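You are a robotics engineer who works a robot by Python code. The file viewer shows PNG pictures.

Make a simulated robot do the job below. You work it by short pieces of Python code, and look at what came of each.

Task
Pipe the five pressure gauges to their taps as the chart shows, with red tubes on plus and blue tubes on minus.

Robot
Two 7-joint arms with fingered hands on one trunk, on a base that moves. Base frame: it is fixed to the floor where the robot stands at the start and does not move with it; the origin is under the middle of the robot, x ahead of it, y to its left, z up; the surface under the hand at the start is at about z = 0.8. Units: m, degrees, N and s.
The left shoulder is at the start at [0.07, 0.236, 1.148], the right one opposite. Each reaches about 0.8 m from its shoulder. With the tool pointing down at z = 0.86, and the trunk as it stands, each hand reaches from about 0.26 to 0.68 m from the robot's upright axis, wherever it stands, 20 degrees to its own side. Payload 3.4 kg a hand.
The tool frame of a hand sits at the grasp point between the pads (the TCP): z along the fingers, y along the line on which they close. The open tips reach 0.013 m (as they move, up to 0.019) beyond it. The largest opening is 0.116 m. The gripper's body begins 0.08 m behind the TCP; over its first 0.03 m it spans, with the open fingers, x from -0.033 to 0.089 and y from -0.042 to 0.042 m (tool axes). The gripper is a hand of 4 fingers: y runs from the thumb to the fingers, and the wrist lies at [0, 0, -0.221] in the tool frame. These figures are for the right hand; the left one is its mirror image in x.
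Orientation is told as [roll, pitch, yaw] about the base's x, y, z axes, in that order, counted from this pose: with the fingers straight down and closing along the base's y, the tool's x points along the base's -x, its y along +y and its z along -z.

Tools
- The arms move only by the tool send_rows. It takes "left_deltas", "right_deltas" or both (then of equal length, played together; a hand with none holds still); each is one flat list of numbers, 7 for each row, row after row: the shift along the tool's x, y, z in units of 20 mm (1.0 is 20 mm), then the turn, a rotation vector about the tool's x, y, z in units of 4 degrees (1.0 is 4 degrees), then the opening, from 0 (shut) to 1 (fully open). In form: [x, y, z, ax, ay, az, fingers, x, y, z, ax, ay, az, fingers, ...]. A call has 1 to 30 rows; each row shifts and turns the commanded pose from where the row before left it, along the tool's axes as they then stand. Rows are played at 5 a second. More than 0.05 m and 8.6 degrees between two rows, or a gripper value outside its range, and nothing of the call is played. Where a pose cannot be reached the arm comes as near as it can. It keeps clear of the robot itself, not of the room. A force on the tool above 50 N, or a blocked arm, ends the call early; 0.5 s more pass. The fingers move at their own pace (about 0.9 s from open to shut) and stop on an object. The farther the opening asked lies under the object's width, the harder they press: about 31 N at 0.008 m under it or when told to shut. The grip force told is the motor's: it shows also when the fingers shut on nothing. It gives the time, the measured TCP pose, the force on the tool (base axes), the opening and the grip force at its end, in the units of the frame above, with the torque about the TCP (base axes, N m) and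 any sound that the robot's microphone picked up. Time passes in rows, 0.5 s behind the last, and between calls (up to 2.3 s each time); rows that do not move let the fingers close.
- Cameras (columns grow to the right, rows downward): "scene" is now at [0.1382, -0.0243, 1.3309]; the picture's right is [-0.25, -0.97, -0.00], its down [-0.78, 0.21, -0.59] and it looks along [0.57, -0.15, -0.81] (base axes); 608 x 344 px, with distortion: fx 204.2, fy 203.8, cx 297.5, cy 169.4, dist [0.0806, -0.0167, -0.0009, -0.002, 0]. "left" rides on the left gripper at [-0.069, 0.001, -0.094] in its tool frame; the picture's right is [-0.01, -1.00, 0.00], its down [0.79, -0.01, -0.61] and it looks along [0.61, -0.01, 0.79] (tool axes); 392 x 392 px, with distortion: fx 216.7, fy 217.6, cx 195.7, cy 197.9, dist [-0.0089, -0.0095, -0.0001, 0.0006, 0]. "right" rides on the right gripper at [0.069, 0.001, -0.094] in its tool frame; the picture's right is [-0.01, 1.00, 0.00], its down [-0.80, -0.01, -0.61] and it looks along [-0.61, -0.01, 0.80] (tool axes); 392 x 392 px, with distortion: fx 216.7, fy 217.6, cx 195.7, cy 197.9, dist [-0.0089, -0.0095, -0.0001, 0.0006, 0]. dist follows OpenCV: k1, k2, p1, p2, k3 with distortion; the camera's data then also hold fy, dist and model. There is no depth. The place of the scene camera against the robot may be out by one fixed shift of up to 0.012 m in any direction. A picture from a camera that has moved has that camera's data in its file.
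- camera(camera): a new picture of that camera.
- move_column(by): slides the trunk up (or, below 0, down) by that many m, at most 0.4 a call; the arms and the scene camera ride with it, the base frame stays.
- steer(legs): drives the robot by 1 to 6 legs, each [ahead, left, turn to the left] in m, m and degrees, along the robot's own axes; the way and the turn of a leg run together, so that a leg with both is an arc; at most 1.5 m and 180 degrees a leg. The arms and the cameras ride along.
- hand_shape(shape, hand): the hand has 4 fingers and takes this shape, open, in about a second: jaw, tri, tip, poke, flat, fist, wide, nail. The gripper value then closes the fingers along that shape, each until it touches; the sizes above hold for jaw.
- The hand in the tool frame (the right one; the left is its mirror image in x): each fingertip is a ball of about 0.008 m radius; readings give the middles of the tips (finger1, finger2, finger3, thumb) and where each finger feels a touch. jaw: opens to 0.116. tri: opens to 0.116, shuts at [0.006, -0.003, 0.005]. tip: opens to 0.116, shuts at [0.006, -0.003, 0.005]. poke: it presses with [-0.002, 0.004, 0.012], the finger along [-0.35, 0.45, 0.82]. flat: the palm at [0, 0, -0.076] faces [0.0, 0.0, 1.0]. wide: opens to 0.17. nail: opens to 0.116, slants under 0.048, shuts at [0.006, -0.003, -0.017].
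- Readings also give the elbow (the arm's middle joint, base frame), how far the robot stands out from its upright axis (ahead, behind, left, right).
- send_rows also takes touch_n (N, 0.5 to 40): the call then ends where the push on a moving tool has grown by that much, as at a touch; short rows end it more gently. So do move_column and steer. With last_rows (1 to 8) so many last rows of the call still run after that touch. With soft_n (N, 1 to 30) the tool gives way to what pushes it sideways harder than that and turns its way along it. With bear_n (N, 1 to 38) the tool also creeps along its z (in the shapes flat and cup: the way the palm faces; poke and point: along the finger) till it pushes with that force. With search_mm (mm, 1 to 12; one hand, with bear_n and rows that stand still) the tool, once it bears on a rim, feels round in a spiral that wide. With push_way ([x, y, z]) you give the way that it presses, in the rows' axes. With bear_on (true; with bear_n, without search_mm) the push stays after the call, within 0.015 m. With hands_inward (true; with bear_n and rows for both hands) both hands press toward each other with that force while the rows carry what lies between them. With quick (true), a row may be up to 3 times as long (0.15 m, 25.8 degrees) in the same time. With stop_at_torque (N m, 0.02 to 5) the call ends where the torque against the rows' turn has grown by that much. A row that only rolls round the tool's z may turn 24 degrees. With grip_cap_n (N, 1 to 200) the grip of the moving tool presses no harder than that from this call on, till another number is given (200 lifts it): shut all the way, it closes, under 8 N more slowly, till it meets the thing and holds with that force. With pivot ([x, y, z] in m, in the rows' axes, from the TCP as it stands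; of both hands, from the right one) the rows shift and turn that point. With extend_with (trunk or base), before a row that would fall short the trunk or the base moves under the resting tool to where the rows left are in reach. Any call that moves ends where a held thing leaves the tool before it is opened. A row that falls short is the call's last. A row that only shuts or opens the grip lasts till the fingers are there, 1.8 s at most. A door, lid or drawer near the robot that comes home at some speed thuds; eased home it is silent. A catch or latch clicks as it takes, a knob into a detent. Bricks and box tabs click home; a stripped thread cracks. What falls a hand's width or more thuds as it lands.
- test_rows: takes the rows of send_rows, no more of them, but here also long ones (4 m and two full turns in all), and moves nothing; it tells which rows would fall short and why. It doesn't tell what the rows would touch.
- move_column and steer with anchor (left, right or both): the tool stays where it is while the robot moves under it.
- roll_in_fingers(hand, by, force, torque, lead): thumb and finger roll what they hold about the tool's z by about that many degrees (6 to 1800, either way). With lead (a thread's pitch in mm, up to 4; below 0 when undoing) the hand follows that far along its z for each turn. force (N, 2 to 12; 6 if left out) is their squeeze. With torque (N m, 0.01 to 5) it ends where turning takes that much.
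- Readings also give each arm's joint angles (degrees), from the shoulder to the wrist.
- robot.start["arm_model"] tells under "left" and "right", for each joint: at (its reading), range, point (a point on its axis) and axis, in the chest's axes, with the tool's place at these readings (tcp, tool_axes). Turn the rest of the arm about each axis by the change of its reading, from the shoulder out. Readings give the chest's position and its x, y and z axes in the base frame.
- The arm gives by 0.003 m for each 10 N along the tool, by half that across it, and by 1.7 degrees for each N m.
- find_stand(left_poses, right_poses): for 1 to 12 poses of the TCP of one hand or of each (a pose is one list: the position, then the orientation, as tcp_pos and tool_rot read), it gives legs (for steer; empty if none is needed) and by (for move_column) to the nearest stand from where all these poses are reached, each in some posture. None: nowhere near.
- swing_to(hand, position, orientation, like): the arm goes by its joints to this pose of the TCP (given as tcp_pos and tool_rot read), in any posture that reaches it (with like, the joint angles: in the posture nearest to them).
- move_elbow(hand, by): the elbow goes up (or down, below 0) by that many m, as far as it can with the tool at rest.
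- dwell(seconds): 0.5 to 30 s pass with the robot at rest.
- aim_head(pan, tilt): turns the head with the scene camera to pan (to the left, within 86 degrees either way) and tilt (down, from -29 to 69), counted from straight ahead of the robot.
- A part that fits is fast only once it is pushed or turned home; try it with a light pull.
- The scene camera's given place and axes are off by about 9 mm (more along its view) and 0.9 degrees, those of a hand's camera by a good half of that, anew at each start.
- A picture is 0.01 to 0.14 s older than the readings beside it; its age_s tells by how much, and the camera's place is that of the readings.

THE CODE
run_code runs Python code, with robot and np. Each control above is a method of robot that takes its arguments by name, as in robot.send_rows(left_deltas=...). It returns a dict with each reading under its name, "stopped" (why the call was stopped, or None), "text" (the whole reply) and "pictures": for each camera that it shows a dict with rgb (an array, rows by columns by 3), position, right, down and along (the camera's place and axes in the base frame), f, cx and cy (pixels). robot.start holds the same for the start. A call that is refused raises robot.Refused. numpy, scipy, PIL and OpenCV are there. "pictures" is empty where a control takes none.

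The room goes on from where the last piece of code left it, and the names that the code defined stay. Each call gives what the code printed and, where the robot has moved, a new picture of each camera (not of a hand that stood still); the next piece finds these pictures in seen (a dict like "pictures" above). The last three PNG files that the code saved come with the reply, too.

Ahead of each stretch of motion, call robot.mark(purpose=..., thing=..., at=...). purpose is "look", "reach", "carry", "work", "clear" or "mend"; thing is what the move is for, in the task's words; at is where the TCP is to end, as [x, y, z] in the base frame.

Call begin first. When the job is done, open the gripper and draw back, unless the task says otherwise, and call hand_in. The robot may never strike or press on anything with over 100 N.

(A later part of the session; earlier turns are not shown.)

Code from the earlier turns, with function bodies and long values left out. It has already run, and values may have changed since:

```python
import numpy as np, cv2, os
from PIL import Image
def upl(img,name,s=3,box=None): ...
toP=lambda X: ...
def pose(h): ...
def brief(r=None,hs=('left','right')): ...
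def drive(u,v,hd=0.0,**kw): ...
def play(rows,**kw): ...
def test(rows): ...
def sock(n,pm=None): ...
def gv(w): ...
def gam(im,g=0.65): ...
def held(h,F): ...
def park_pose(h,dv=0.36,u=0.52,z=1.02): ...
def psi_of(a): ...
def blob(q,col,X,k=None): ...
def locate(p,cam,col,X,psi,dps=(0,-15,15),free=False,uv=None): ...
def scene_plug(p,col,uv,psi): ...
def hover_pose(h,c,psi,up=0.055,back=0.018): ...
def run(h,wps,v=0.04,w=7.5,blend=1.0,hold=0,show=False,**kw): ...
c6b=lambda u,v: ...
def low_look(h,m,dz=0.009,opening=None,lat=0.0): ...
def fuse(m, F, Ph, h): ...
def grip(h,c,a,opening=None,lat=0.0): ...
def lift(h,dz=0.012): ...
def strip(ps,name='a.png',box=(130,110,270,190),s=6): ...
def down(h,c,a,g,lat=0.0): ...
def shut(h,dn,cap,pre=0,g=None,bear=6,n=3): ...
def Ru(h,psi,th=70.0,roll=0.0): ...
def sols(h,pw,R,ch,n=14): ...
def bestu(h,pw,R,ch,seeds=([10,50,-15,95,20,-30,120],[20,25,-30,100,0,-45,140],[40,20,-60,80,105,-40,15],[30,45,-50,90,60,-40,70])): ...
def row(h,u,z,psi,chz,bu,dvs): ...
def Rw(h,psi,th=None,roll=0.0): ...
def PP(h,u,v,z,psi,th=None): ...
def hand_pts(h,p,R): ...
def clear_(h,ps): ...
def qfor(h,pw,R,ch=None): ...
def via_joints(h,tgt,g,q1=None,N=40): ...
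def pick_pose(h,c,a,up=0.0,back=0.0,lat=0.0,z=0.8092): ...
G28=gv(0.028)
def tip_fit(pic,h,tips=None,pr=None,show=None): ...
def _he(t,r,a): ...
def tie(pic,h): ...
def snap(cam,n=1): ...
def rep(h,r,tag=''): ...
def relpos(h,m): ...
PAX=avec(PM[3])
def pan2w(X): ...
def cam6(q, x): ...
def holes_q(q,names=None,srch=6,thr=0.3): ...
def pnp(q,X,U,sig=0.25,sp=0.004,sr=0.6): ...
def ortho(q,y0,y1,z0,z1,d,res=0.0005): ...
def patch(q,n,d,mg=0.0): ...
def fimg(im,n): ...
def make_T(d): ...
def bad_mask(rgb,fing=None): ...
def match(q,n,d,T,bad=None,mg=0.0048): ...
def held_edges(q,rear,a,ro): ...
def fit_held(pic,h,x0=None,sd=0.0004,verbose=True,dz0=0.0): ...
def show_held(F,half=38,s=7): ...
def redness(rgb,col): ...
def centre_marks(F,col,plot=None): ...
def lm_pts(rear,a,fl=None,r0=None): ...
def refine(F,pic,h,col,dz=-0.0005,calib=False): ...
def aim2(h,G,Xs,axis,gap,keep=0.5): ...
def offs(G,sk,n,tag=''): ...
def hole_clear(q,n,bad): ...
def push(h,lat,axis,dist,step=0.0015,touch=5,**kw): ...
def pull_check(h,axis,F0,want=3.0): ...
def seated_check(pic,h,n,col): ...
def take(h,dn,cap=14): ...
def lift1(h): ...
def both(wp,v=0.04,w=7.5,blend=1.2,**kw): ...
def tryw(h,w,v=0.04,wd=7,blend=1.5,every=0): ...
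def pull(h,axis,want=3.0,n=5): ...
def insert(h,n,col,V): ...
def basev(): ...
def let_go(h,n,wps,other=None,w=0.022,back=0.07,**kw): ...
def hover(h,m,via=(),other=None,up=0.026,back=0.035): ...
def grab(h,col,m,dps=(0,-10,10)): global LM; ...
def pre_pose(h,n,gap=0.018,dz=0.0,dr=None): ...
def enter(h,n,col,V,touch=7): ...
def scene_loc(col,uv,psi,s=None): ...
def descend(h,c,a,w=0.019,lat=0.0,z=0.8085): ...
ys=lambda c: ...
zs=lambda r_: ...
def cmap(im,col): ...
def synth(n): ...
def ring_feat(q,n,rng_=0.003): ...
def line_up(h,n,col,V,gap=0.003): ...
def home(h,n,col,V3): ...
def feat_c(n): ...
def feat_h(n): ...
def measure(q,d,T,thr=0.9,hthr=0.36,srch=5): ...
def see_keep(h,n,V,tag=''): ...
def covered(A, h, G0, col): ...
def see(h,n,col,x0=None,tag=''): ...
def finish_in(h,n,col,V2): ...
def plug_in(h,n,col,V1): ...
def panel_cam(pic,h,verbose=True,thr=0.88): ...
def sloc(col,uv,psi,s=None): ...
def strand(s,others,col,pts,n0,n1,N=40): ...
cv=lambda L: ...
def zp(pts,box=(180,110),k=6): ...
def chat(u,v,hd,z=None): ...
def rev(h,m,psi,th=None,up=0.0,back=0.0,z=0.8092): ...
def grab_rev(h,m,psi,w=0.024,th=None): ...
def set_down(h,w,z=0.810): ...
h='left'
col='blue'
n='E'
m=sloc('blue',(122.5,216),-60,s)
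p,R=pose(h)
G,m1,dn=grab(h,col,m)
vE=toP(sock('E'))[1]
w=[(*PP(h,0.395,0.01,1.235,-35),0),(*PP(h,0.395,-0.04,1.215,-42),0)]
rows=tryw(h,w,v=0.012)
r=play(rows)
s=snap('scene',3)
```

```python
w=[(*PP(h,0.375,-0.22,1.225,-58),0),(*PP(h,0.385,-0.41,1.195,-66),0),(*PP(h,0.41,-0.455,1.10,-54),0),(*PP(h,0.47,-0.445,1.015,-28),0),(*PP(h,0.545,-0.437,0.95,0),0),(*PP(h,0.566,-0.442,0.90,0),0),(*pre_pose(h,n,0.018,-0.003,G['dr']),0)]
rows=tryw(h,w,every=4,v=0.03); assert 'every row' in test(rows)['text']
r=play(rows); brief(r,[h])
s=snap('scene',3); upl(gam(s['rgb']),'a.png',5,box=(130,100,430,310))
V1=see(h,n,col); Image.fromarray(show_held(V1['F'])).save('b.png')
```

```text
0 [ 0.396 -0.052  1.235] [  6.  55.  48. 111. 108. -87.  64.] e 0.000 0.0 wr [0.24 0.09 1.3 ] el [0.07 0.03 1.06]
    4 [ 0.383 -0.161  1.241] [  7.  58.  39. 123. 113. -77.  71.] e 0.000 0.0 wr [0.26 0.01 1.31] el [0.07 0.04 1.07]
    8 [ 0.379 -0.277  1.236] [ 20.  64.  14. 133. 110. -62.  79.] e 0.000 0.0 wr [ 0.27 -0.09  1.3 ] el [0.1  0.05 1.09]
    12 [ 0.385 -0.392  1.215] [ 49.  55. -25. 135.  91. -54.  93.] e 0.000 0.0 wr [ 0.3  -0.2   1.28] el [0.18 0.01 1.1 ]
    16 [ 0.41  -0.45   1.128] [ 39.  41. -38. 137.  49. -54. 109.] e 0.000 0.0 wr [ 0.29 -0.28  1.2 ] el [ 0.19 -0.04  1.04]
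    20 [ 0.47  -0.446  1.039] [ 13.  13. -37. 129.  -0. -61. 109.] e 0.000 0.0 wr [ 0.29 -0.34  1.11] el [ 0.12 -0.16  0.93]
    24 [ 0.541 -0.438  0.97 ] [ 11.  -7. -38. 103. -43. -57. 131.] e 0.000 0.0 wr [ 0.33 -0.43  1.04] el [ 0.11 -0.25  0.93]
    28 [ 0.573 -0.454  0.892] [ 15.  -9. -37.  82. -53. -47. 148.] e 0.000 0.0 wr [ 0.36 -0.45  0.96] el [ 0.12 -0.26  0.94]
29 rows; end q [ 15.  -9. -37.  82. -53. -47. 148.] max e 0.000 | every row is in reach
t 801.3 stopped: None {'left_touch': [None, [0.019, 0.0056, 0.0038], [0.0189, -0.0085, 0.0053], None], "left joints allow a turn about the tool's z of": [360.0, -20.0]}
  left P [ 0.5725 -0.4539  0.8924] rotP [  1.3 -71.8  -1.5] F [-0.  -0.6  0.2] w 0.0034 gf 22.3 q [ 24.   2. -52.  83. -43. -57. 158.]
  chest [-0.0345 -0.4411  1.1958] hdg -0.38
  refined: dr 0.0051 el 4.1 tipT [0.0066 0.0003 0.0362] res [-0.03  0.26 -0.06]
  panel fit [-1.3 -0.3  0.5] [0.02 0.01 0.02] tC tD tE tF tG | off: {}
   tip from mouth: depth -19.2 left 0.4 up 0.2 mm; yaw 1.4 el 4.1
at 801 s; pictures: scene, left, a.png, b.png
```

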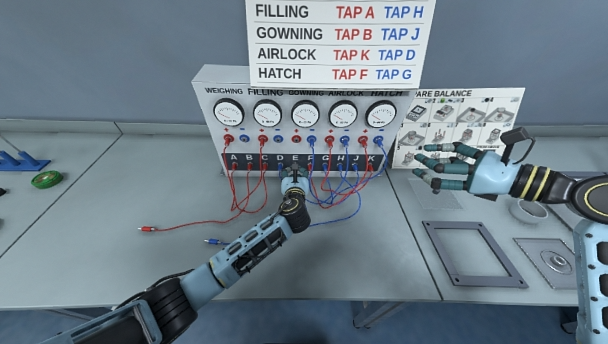

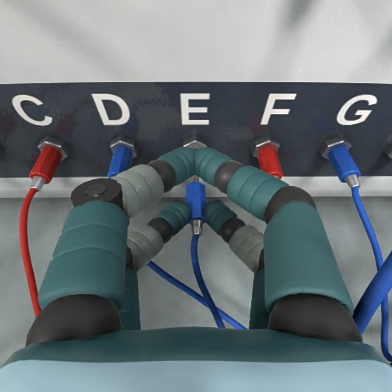

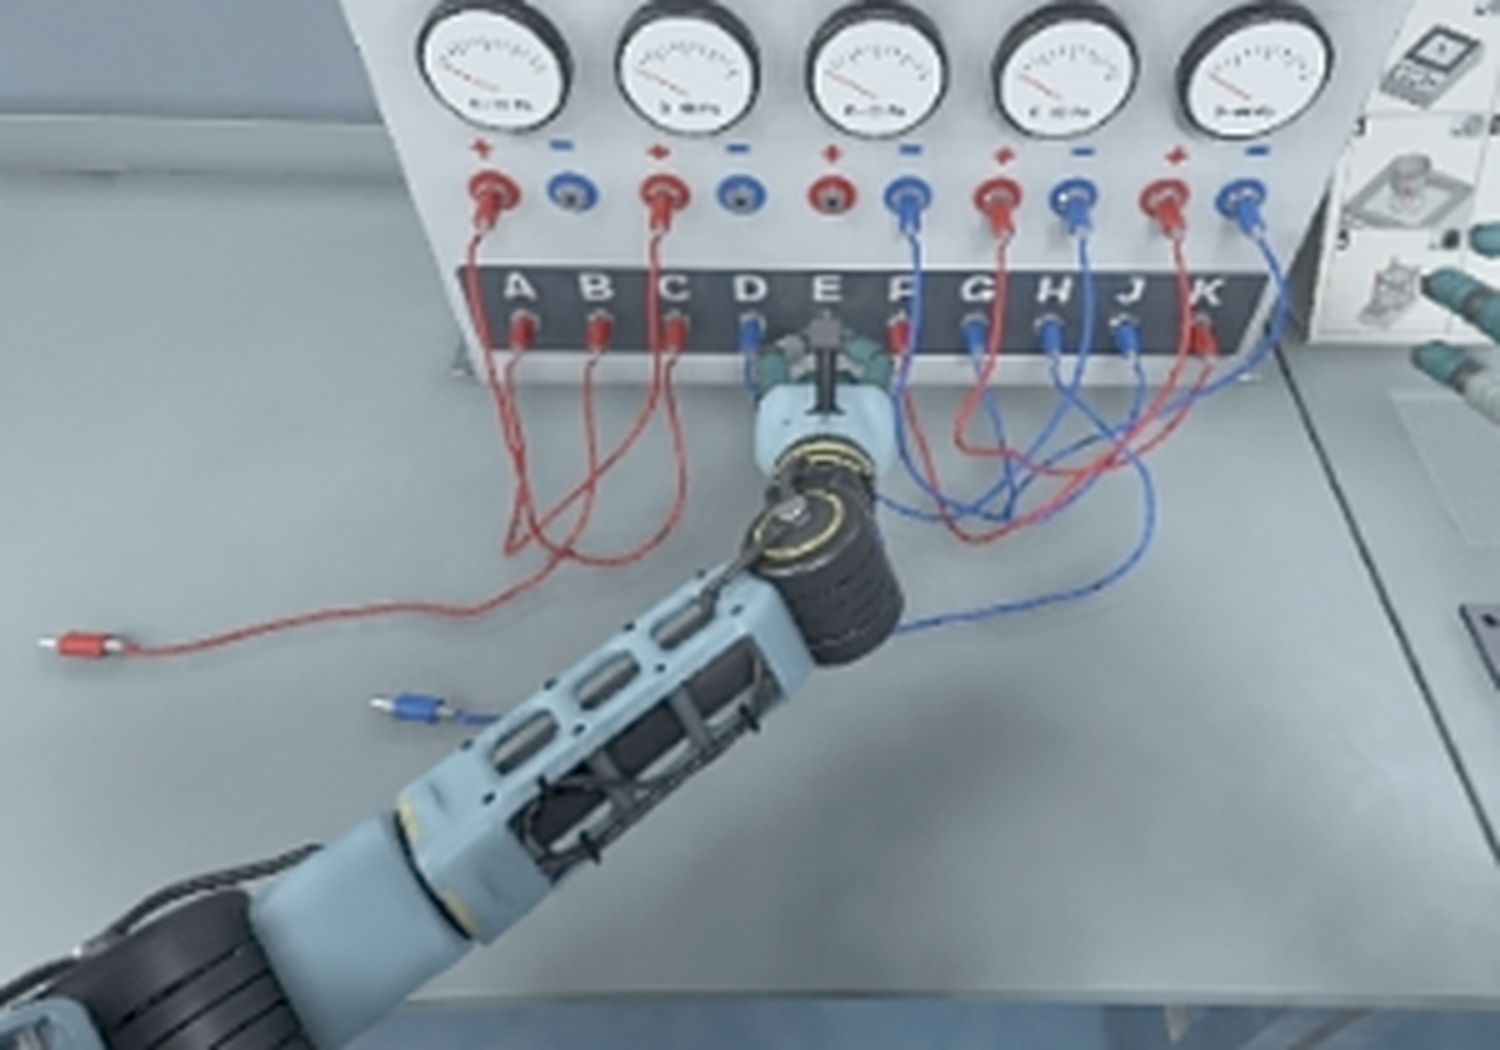

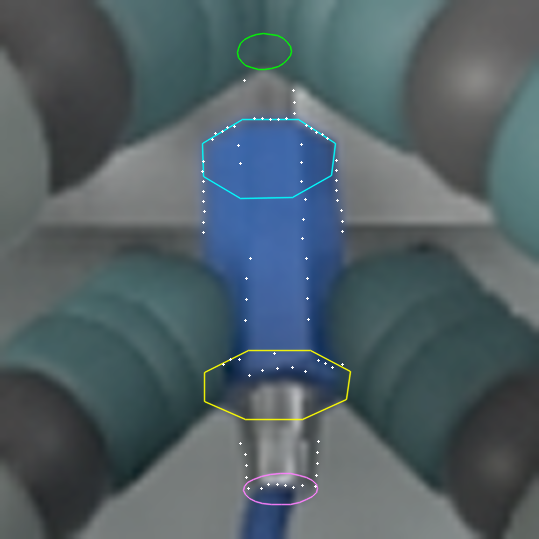

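```python
robot.mark(purpose='work',thing='blue tube plug into tap E',at=[float(x) for x in pre_pose(h,n,-0.012,0,G['dr'])[0]])
ok,Vs=plug_in(h,n,col,V1)
```

```text
refined: dr 0.0052 el 1.3 tipT [0.0066 0.0004 0.0361] res [-0.01  0.07 -0.02]
  panel fit [-0.9 -0.7  0.7] [ 0.05 -0.01  0.1 ] tC tD tE tF tG | off: {}
  lined tip from mouth: depth -2.8 left 1.2 up 0.0 mm; yaw 0.1 el 1.3
  push: moved [ 6.2 -1.4 -1.8] F [-3.9  0.3 -0.5] gf 22.0 None None
  refined: dr 0.0054 el 3.9 tipT [0.0053 0.0013 0.0353] res [-0.03 -0.01  0.04]
  panel fit [-0.2 -1.6  0.8] [ 0.01 -0.02  0.09] tC tD tE tF tG | off: {}
  entered tip from mouth: depth 3.9 left -0.1 up -0.2 mm; yaw 1.7 el 3.9
  push: moved [11.5  0.7  1.8] F [-18.5   3.   -0.2] gf 22.0 None snap
  refined: dr 0.0061 el 3.7 tipT [0.0054 0.0015 0.0345] res [-0.03  0.16 -0.02]
  panel fit [-0.3 -1.3  1.5] [-0.12 -0.02 -0.16] tD tF tG | off: {}
  pushed tip from mouth: depth 14.4 left 0.5 up 2.2 mm; yaw 2.0 el 3.7
  pull: moved [-1.8 -0.9 -0.2] F [7.3 0.2 0.6] None None
  refined: dr 0.0051 el 2.9 tipT [0.0058 0.0007 0.036 ] res [-0.01 -0.32  0.14]
  panel fit [-0.7 -0.   1. ] [-0.07 -0.   -0.11] tD tF tG | off: {}
  pulled tip from mouth: depth 13.4 left 0.2 up 1.0 mm; yaw 0.1 el 2.9
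  SEATED
at 809 s; pictures: scene, left, a.png
```

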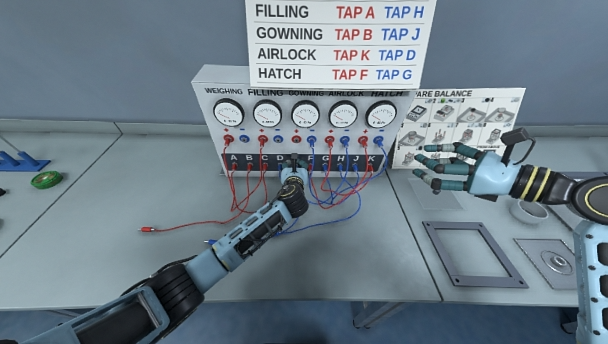

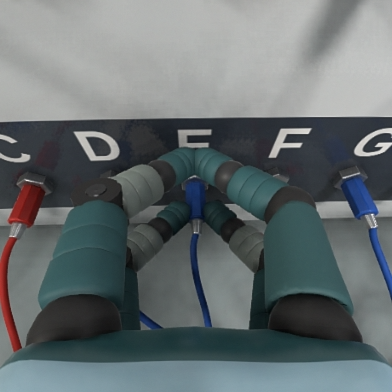

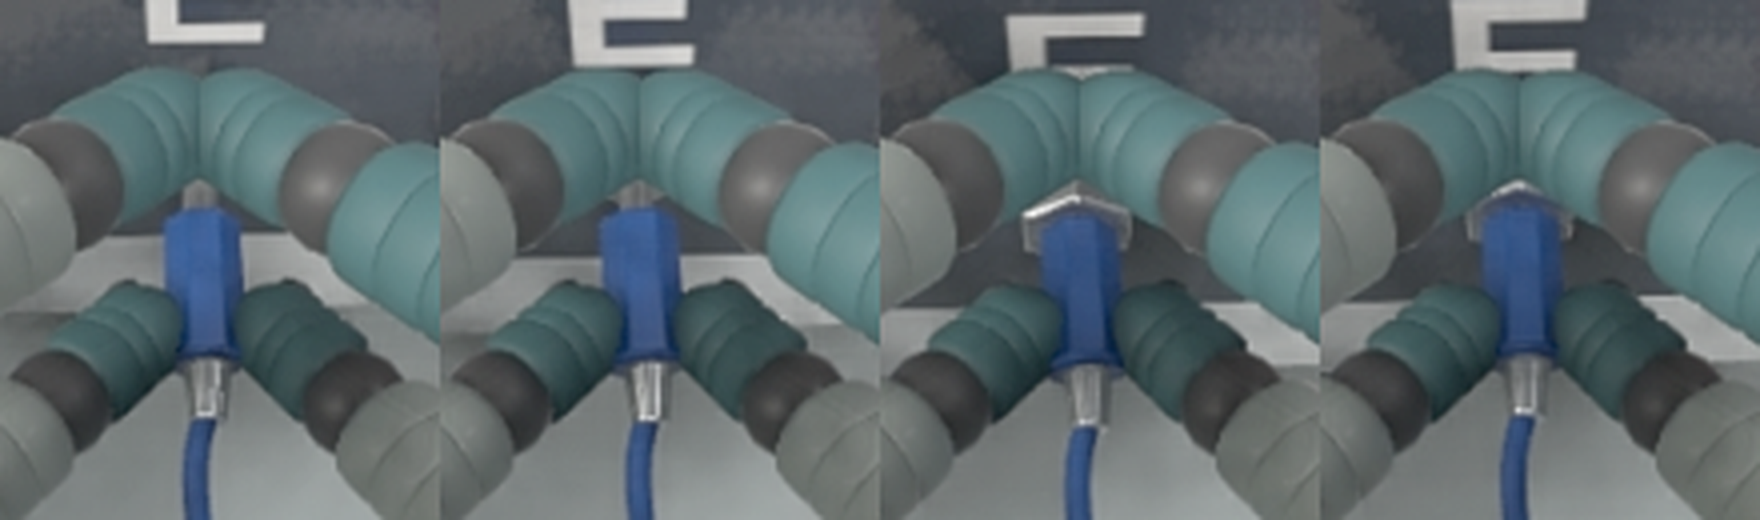

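```python
r=let_go('left','E',[(*PP('left',0.562,vE+0.02,0.925,0),gv(0.022)),(*PP('left',0.545,vE+0.03,0.99,0),gv(0.022)),(*PP('left',0.49,-0.40,1.07,-20),G28),(*PP('left',0.43,-0.16,1.09,-45),G28)],back=0.03)
brief(r,['left'])
h='right'; col='blue'; n='W-'
robot.mark(purpose='reach',thing='free plug of the blue tube from tap E',at=[float(x) for x in PP(h,0.36,-0.2,0.809,85)[0]])
if np.linalg.norm(r['left_contact_force'])<3:
    r=drive(-0.04,-0.245); brief(r)
s=snap('scene',6); upl(gam(s['rgb']),'a.png',6,box=(200,110,450,290))
```

```text
t 815.5 stopped: None {"left joints allow a turn about the tool's z of": [230.0, -120.0]}
  left P [ 0.4303 -0.1633  1.11  ] rotP [ -0.8 -71.6 -44.4] F [-0.4 -0.  -0.1] w 0.0277 gf 0.1 q [-18.  52.  35. 127. 103. -57.  57.]
  chest [-0.0347 -0.4401  1.195 ] hdg -0.38
t 817.5 stopped: None {}
  left P [0.4235 0.0316 1.1088] rotP [ -1.1 -71.6 -44.1] F [ 0.4 -0.4  0.8] w 0.0277 gf 0.1 q [-18.  52.  35. 127. 103. -57.  57.]
  right P [ 0.4162 -0.5447  1.0975] rotP [  -0.9   72.  -136.1] F [ 0.2 -0.2 -0.4] w 0.0261 gf 0.0 q [ -8.  38.  35. 125.  95. -72.  54.]
  chest [-0.0407 -0.2474  1.195 ] hdg -0.28
at 817 s; pictures: scene, right, left, a.png
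```

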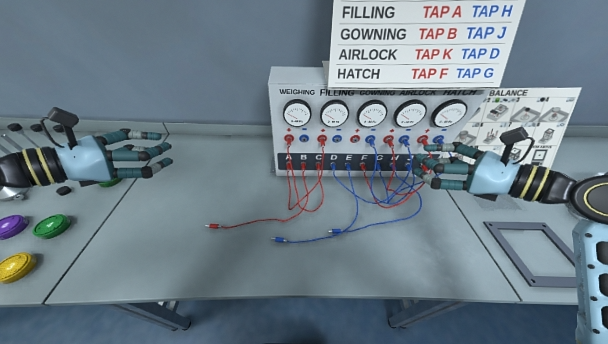

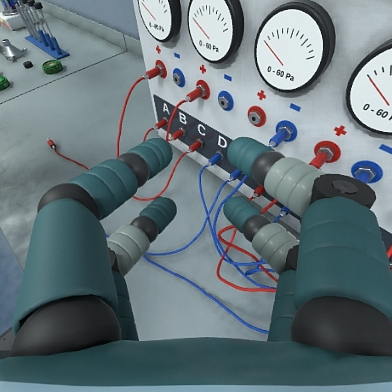

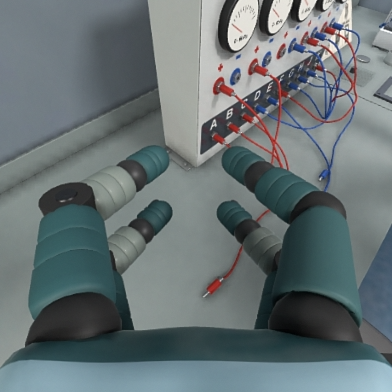

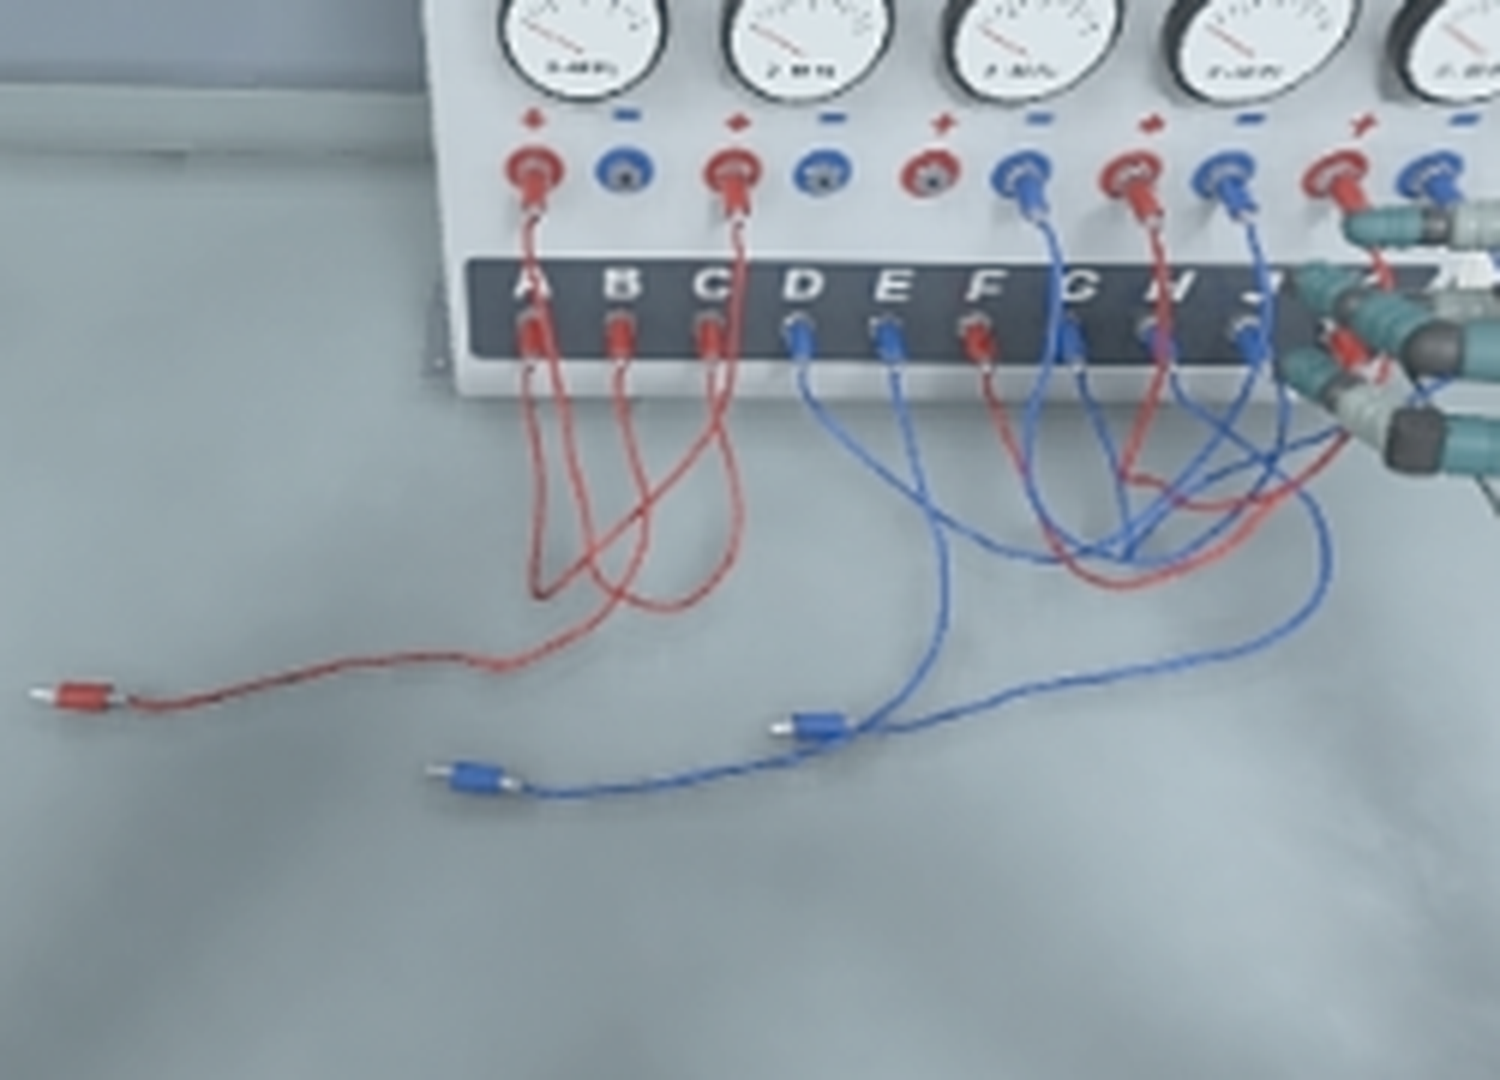

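```python
m=sloc('blue',(279,239.3),80,s)
via=[PP(h,0.37,-0.44,1.02,64),pick_pose(h,m[0],m[1],0.08,0.08)]
tryw(h,[(*x,G28) for x in via]+[(*pick_pose(h,m[0],m[1]),G28)],every=4)
r=hover(h,m,via=via); brief(r,[h])
G,m1,dn=grab(h,col,m); brief(None,[h])
```

```text
plug [ 0.3646 -0.2086  0.8077] psi 84.8 el -0.0 roll -0.3 rms 0.14 fr 0.71 blob off 0 px
    0 [ 0.411 -0.534  1.091] [ -9.  38.  33. 125.  96. -71.  52.] e 0.000 0.0 wr [ 0.27 -0.69  1.16] el [ 0.02 -0.66  0.99]
    4 [ 0.369 -0.417  1.018] [-13.  36.  15. 127. 100. -69.  37.] e 0.000 0.0 wr [ 0.29 -0.61  1.09] el [ 0.   -0.65  0.98]
    8 [ 0.357 -0.303  0.913] [  0.  34. -17. 110.  98. -63.  19.] e 0.000 0.0 wr [ 0.33 -0.51  0.98] el [ 0.05 -0.63  0.96]
    12 [ 0.362 -0.218  0.829] [  7.  23. -33.  93.  93. -54.   9.] e 0.000 0.0 wr [ 0.34 -0.43  0.9 ] el [ 0.08 -0.57  0.94]
13 rows; end q [  7.  23. -33.  93.  93. -54.   9.] max e 0.000 | every row is in reach
t 820.5 stopped: None {"right joints allow a turn about the tool's z of": [160.0, -180.0]}
  right P [ 0.3599 -0.251   0.8521] rotP [  0.5  72.1 -95.2] F [-0.   0.4  1.1] w 0.0261 gf 0.0 q [ -1.  17. -18. 100.  85. -67.  11.]
  chest [-0.0405 -0.2477  1.195 ] hdg -0.29
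  plug [ 0.3616 -0.2151  0.8076] psi 80.8 el -0.1 roll -3.5 rms 0.06 fr 0.80 blob off 2 px
  down: pinch [ 0.3616 -0.2206  0.8106] F [-0.8  0.2 -0.8] None None 4 rows
  plug [ 0.363  -0.2144  0.8077] psi 80.8 el -0.1 roll -0.5 rms 0.12 fr 0.81 blob off 5 px
  pinch from rear: along 0.0062 lat 0.0004 up 0.0030  yaw off 0.4
  shut pinch [ 0.3614 -0.2211  0.8069] F [ 0.1 -1.   5.5] gf 14.1 w 0.0021 tips [[0.0187, 0.005, 0.0026], [-0.0187, 0.012, 0.0045], [-0.019, -0.0118, 0.0047], [0.0193, -0.0055, 0.0025]] touch [None, [-0.0187, 0.0066, 0.0074], [-0.0184, -0.0073, 0.0057], None] None None
  lift pinch [ 0.3611 -0.2204  0.8207] F [-0.6 -0.5 -0.3] gf 21.4 w 0.0027 tips [[0.0187, 0.005, 0.0026], [-0.0185, 0.0111, 0.0044], [-0.019, -0.0118, 0.0047], [0.0193, -0.0055, 0.0025]] touch [None, [-0.0182, 0.0056, 0.0056], [-0.0186, -0.007, 0.004], None] None None
  held: dr 0.0055 lat 0.0008 dz -0.0000 yaw -0.3 el -1.7 roll -0.5 tipT [-0.0095 -0.0006  0.0369] res [-0.02, 0.01, -0.08, -0.1, 0.22, -0.26, 0.12, None]
  refined: dr 0.0056 el 2.3 tipT [-0.0077 -0.0006  0.0362] res [-0.   -0.24  0.1 ]
  right P [ 0.3614 -0.2188  0.8402] rotP [ -0.2  71.9 -99. ] F [-0.6 -0.5 -0.3] w 0.0027 gf 21.4 q [ -2.  14. -21.  99.  80. -61.  13.]
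  chest [-0.0404 -0.2475  1.195 ] hdg -0.29
at 825 s; pictures: scene, right, a.png, b.png
```

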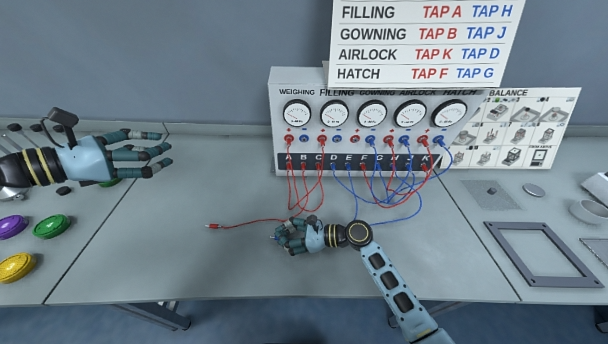

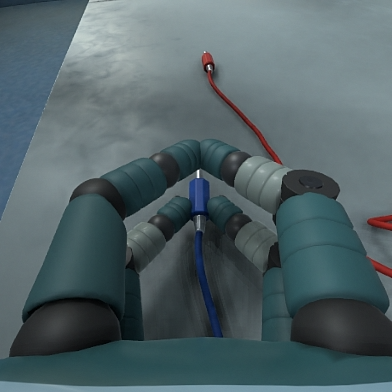

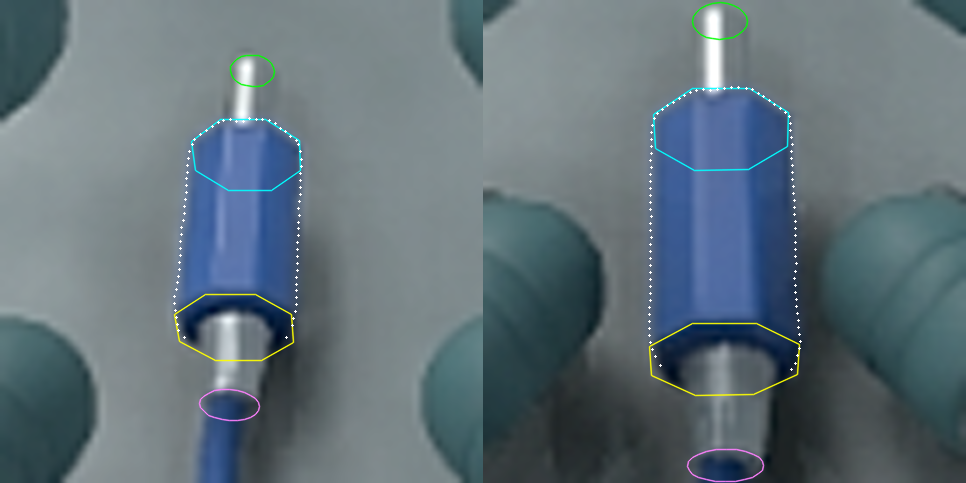

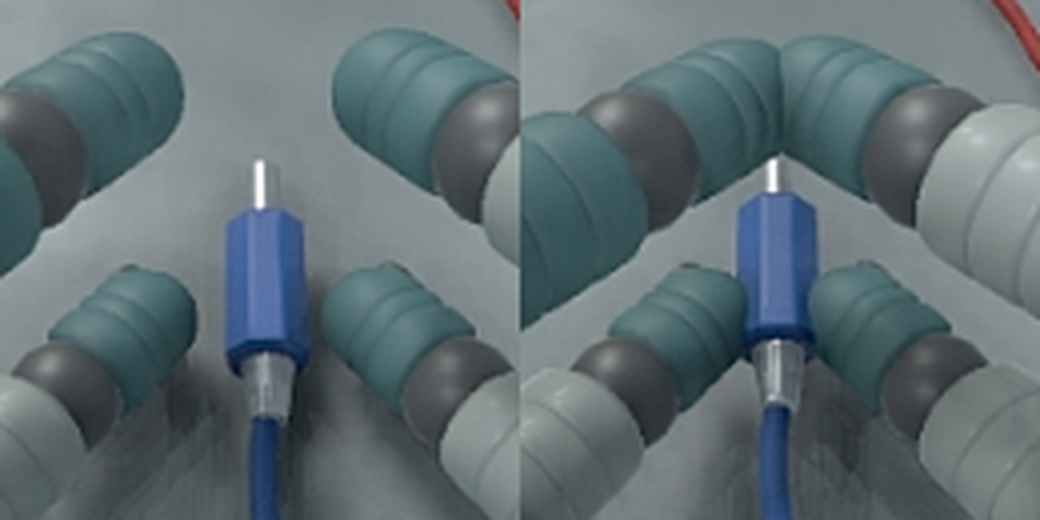

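```python
vn=toP(sock(n))[1]
robot.mark(purpose='carry',thing='blue tube to the WEIGHING minus port',at=[float(x) for x in pre_pose(h,n,0.018,-0.002,G['dr'])[0]])
w=[(*PP(h,0.368,-0.235,0.90,76),0),(*PP(h,0.43,-0.27,1.0,42),0),(*PP(h,0.52,vn,1.003,4),0),(*pre_pose(h,n,0.018,-0.002,G['dr']),0)]
rows=tryw(h,w,every=3,v=0.035)
assert 'every row' in test(rows)['text']
r=play(rows); brief(r,[h])
s=snap('scene',3); upl(gam(s['rgb']),'a.png',6,box=(200,110,450,290))
V1=see(h,n,col); Image.fromarray(show_held(V1['F'])).save('b.png')
```

```text
0 [ 0.362 -0.221  0.852] [  0.  19. -25. 101.  83. -56.  16.] e 0.000 0.0 wr [ 0.33 -0.43  0.92] el [ 0.05 -0.56  0.93]
    3 [ 0.379 -0.239  0.934] [  3.  32. -29. 118.  76. -44.  42.] e 0.000 0.0 wr [ 0.31 -0.44  1.  ] el [ 0.06 -0.61  0.96]
    6 [ 0.417 -0.261  0.996] [  3.  29. -27. 131.  40. -45.  81.] e 0.000 0.0 wr [ 0.28 -0.42  1.06] el [ 0.06 -0.6   0.95]
    9 [ 0.462 -0.275  1.02 ] [  4.  12. -28. 131.   6. -56.  98.] e 0.000 0.0 wr [ 0.28 -0.38  1.09] el [ 0.07 -0.53  0.93]
    12 [ 0.513 -0.284  1.021] [  9.  -1. -33. 119. -25. -61. 115.] e 0.000 0.0 wr [ 0.3  -0.31  1.09] el [ 0.09 -0.46  0.93]
    15 [ 0.572 -0.287  1.008] [ 19.  -5. -33. 103. -33. -60. 126.] e 0.000 0.0 wr [ 0.36 -0.29  1.08] el [ 0.14 -0.45  0.95]
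16 rows; end q [ 19.  -5. -33. 103. -33. -60. 126.] max e 0.000 | every row is in reach
t 829.2 stopped: None {'right_touch': [None, [-0.0192, 0.0071, 0.0046], [-0.0188, -0.0068, 0.005], None], "right joints allow a turn about the tool's z of": [0.0, -360.0]}
  right P [ 0.5713 -0.2879  1.0075] rotP [ -1.2  72.2 178.6] F [ 0.1  0.8 -0.8] w 0.0027 gf 22.0 q [ 17.  -7. -31. 104. -34. -58. 124.]
  chest [-0.0401 -0.2459  1.1962] hdg -0.29
  refined: dr 0.0053 el 3.1 tipT [-0.0074 -0.0013  0.0363] res [-0.02  0.07 -0.  ]
  panel fit [ 1.1 -1.1 -0.4] [0.1  0.21 0.15] tW+ rW+ tW- rW- tF+ rF+ tF- rF- tE hF- | off: {}
   tip from mouth: depth -18.7 left -0.5 up -1.1 mm; yaw 0.5 el 3.1
at 829 s; pictures: scene, right, a.png, b.png
```

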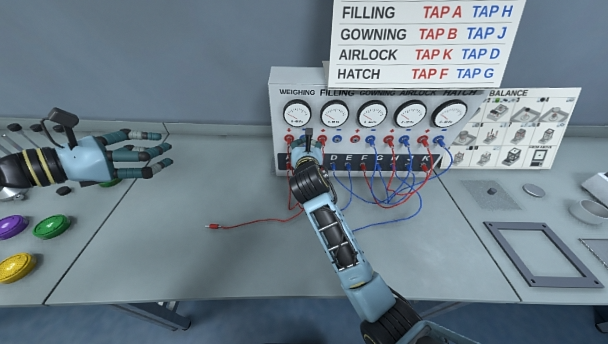

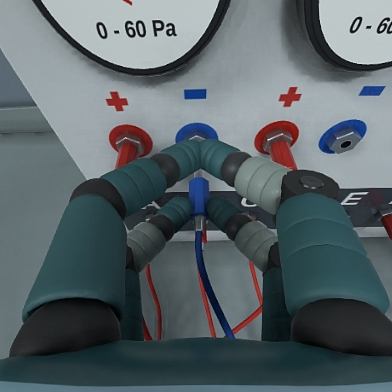

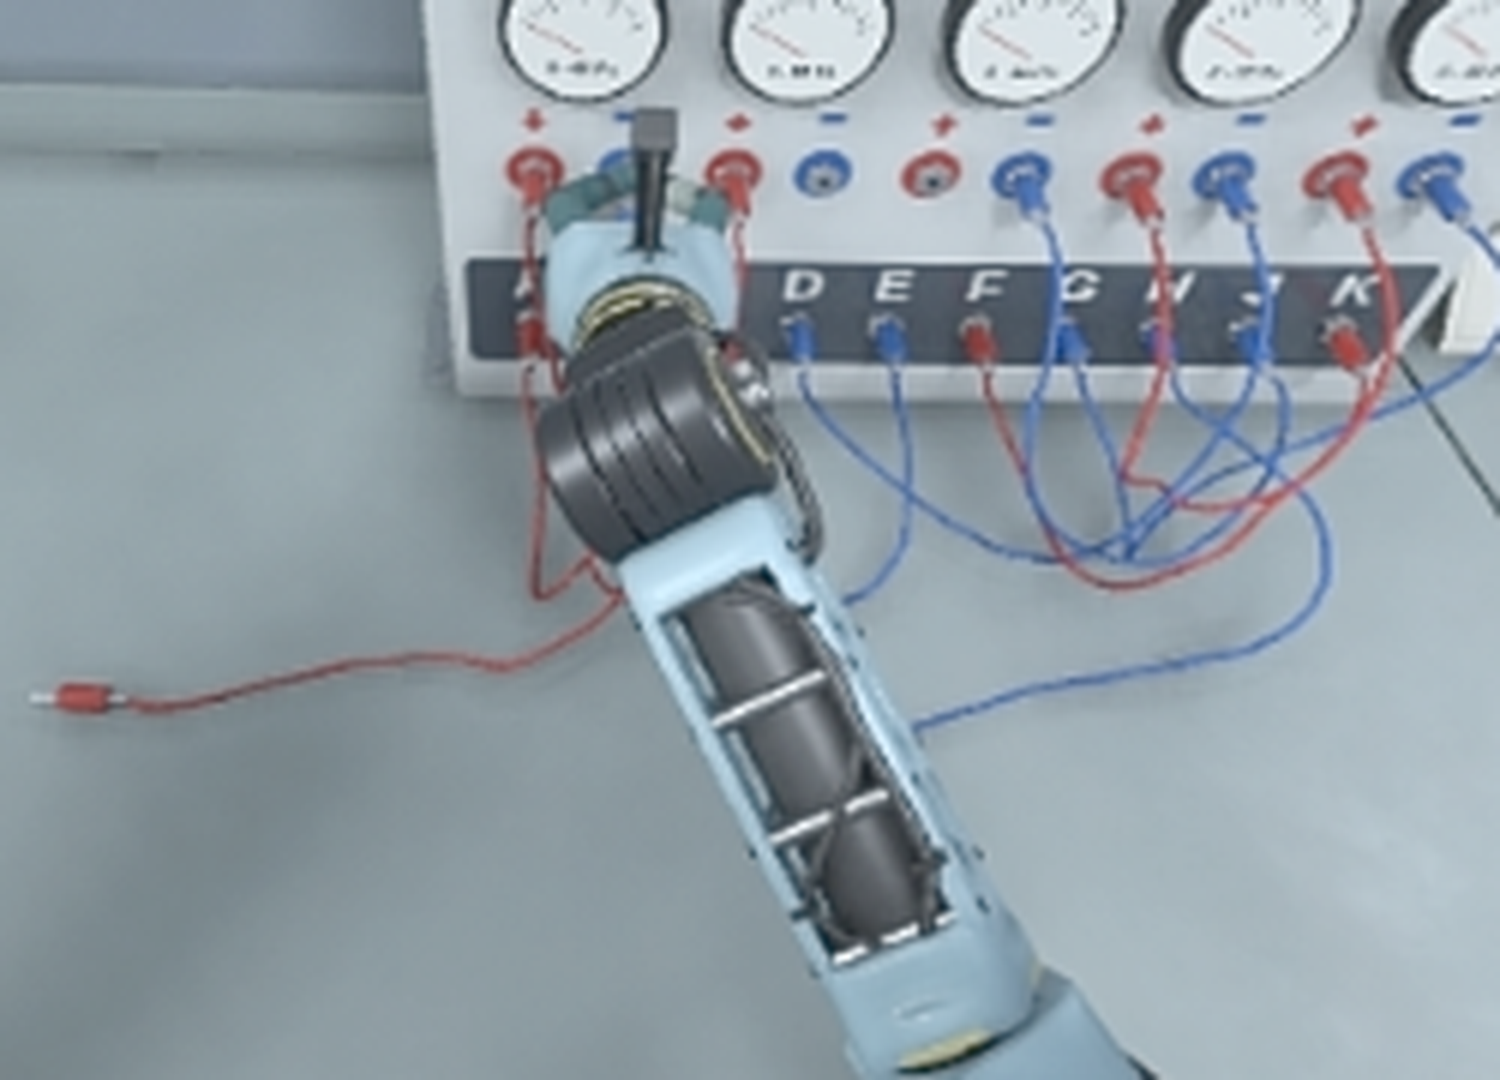

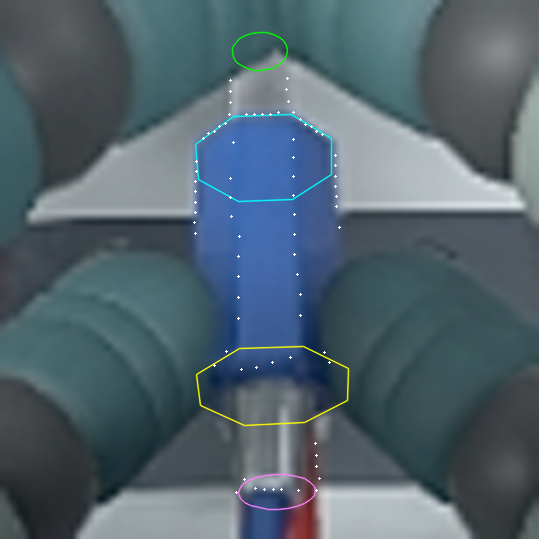

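```python
mB=sloc('red',(214,226),88,s)
robot.mark(purpose='work',thing='blue tube plug into the WEIGHING minus port',at=[float(x) for x in pre_pose(h,n,-0.012,0,G['dr'])[0]])
ok,Vs=plug_in(h,n,col,V1)
```

```text
plug [ 0.4092 -0.0021  0.8077] psi 84.3 el -0.0 roll -0.5 rms 0.12 fr 0.68 blob off 0 px
  refined: dr 0.0053 el 0.9 tipT [-0.0074 -0.0007  0.0363] res [-0.01  0.19 -0.06]
  panel fit [ 2.2 -0.8  0.3] [0.13 0.13 0.03] tW+ rW+ tW- tF+ rF+ tF- rF- tE hF- | off: {}
  lined tip from mouth: depth -3.1 left -0.2 up -0.8 mm; yaw -1.8 el 0.9
  push: moved [10.   0.9  1.1] F [-2.5  0.5  0.3] gf 21.9 None None
  refined: dr 0.0056 el 1.5 tipT [-0.0071 -0.0009  0.0359] res [-0.01  0.17 -0.05]
  panel fit [ 1.2 -2.  -0.1] [0.15 0.12 0.13] tW+ rW+ tW- tF+ rF+ rF- tE hF- | off: {}
  entered tip from mouth: depth 5.6 left -0.2 up 0.4 mm; yaw -1.4 el 1.5
  push: moved [ 8.5 -0.9  0.7] F [-16.2   0.2  -1.4] gf 22.0 None snap
  refined: dr 0.0066 el 1.8 tipT [-0.007  -0.0011  0.0348] res [-0.01 -0.15  0.07]
  panel fit [ 1.6 -1.3  0.2] [0.16 0.12 0.03] tW+ rW+ tF+ rF+ rF- tE hF- | off: {'hF-': [-0.4, 0.1]}
  pushed tip from mouth: depth 13.3 left -0.2 up 1.6 mm; yaw -0.3 el 1.8
  pull: moved [-1.7 -0.7 -0.6] F [7.7 1.2 0.9] None None
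  refined: dr 0.0052 el 1.3 tipT [-0.0072 -0.0021  0.0364] res [-0.   -0.11  0.05]
  panel fit [ 1.4 -1.  -0.3] [0.2  0.18 0.14] tW+ rW+ tW- tF+ rF+ rF- tE hF- | off: {}
  pulled tip from mouth: depth 13.0 left 0.4 up 0.1 mm; yaw 0.9 el 1.3
  SEATED
at 837 s; pictures: scene, right, a.png
```

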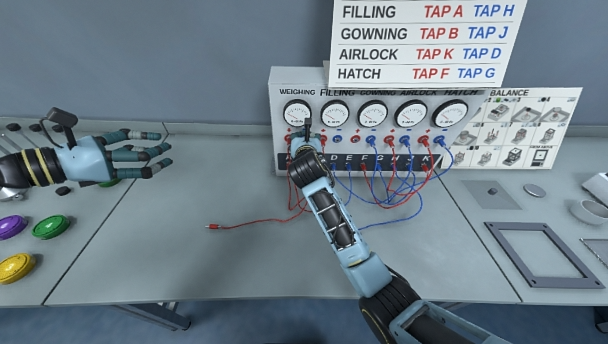

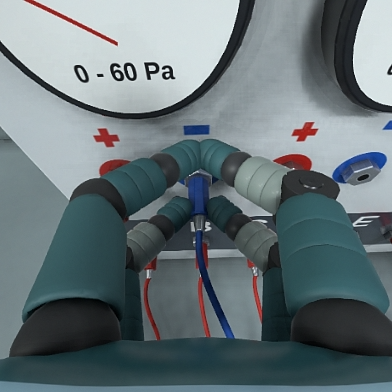

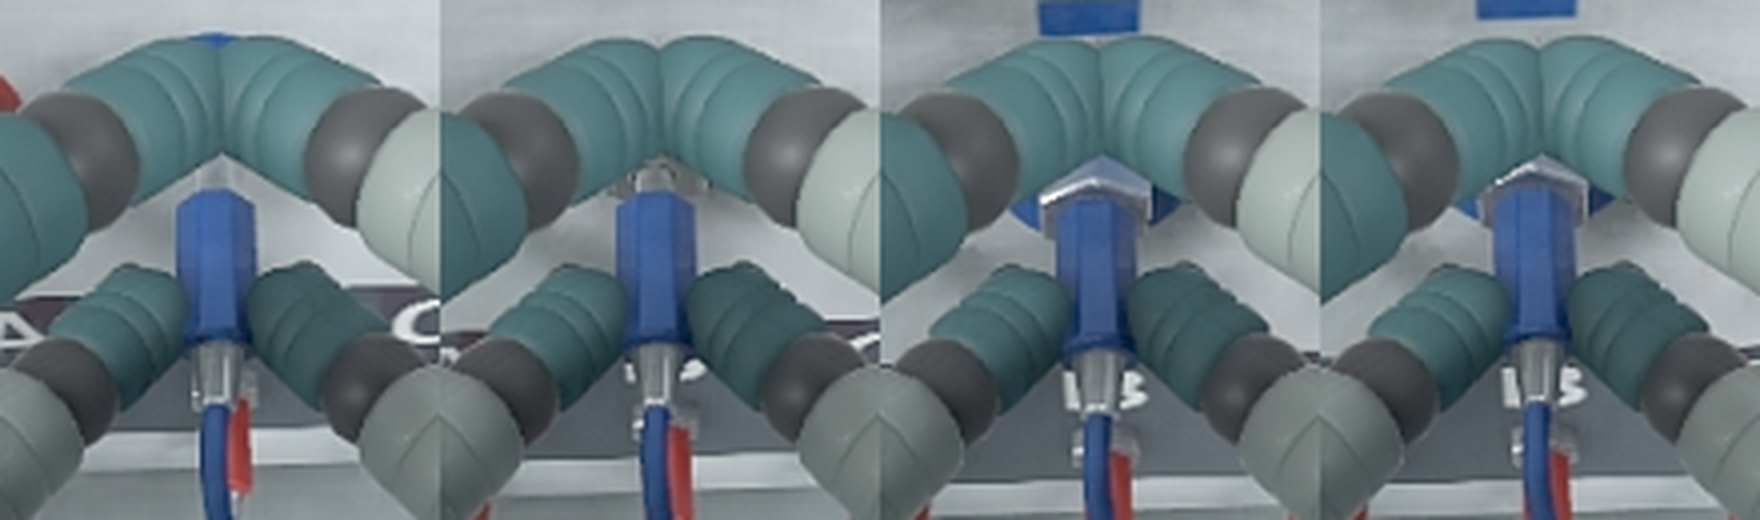

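```python
m=mB
w=[(*PP(h,0.475,-0.28,1.045,20),G28),(*PP(h,0.41,-0.19,1.0,62),G28),(*pick_pose(h,m[0],m[1],0.08,0.08),G28),(*pick_pose(h,m[0],m[1],0.026,0.035),G28)]
tryw(h,[(pose(h)[0]-PAX*0.07,pose(h)[1],G28)]+w+[(*pick_pose(h,m[0],m[1]),G28)],every=4)
r=let_go(h,n,w,other={'left':[(*PP('left',0.42,0.13,1.11,-42),G28)]},back=0.075); brief(r)
col='red'; n='G+'
robot.mark(purpose='reach',thing='free plug of the red tube from tap B',at=[float(x) for x in pick_pose(h,m[0],m[1])[0]])
s=snap('scene',3); upl(gam(s['rgb']),'c.png',6,box=(200,110,450,290))
if np.linalg.norm(r['right_contact_force'])<3:
    G,m1,dn=grab(h,col,m); brief(None,[h])
```

```text
0 [ 0.59  -0.287  1.01 ] [ 23.  -5. -32.  99. -31. -62. 126.] e 0.000 0.0 wr [ 0.38 -0.28  1.08] el [ 0.16 -0.44  0.95]
    4 [ 0.493 -0.281  1.048] [ 11.   4. -33. 127. -15. -66. 111.] e 0.000 0.0 wr [ 0.29 -0.33  1.12] el [ 0.1  -0.49  0.93]
    8 [ 0.444 -0.235  1.042] [ 12.  17. -32. 131.  19. -57.  97.] e 0.000 0.0 wr [ 0.28 -0.37  1.11] el [ 0.11 -0.55  0.94]
    12 [ 0.409 -0.168  0.995] [ 22.  26. -43. 118.  54. -42.  73.] e 0.000 0.0 wr [ 0.33 -0.36  1.06] el [ 0.14 -0.59  0.97]
    16 [ 0.401 -0.069  0.883] [ 29.   9. -55.  82.  86. -39.  28.] e 0.000 0.0 wr [ 0.38 -0.28  0.95] el [ 0.18 -0.5   0.96]
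    19 [ 0.407 -0.012  0.829] [ 30.  -6. -53.  58.  91. -38.  10.] e 0.000 0.0 wr [ 0.39 -0.22  0.9 ] el [ 0.18 -0.43  0.97]
20 rows; end q [ 30.  -6. -53.  58.  91. -38.  10.] max e 0.000 | every row is in reach
t 844.1 stopped: None {"left joints allow a turn about the tool's z of": [220.0, -130.0], "right joints allow a turn about the tool's z of": [150.0, -190.0]}
  left P [0.4203 0.1278 1.1305] rotP [  0.2 -72.4 -42. ] F [ 1.2 -0.9 -0.5] w 0.0277 gf 0.0 q [-16.  51.  46. 114. 110. -69.  49.]
  right P [ 0.3978 -0.045   0.8558] rotP [ -0.8  71.7 -96.4] F [-0.7  0.2  0.3] w 0.0276 gf 0.1 q [ 27.   2. -52.  74.  84. -40.  22.]
  chest [-0.0403 -0.2465  1.196 ] hdg -0.29
  plug [ 0.4058 -0.0064  0.8077] psi 87.1 el 0.0 roll 6.9 rms 0.06 fr 0.81 blob off 5 px
  down: pinch [ 0.406  -0.0134  0.8089] F [ 1.  -0.   0.4] None None 4 rows
  plug [ 0.4071 -0.0073  0.8078] psi 86.8 el -0.0 roll -1.1 rms 0.22 fr 0.77 blob off 3 px
  pinch from rear: along 0.0065 lat 0.0008 up 0.0011  yaw off 0.2
  shut pinch [ 0.4051 -0.0118  0.8065] F [-1.3  0.8  5.4] gf 14.2 w 0.001 tips [[0.0189, 0.0063, 0.0046], [-0.0189, 0.0093, 0.0039], [-0.019, -0.0128, 0.0052], [0.0193, -0.0037, 0.0032]] touch [None, [-0.0197, 0.0043, 0.0044], [-0.0198, -0.0088, 0.0072], None] None None
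  lift pinch [ 0.4051 -0.0126  0.8182] F [0.6 1.  0.6] gf 22.0 w 0.0011 tips [[0.0191, 0.006, 0.0036], [-0.0189, 0.0093, 0.0039], [-0.0186, -0.0124, 0.0052], [0.0194, -0.0032, 0.0033]] touch [None, [-0.0183, 0.0063, 0.0035], [-0.0184, -0.0067, 0.0043], None] None None
  held: dr 0.0059 lat 0.0014 dz -0.0000 yaw -1.6 el -2.3 roll -0.1 tipT [-0.0102 -0.0004  0.0366] res [-0.05, 0.0, -0.12, -0.08, -0.03, -0.54, -0.15, 0.43]
  refined: dr 0.0060 el 1.7 tipT [-0.0085 -0.0005  0.036 ] res [ 0.01 -0.39  0.15]
  right P [ 0.4052 -0.0111  0.8377] rotP [ -0.5  72.3 -93.4] F [0.6 1.  0.6] w 0.0011 gf 22.0 q [ 30.  -7. -50.  58.  89. -42.  10.]
  chest [-0.0395 -0.2461  1.1945] hdg -0.29
at 849 s; pictures: scene, right, left, c.png, a.png, b.png
```

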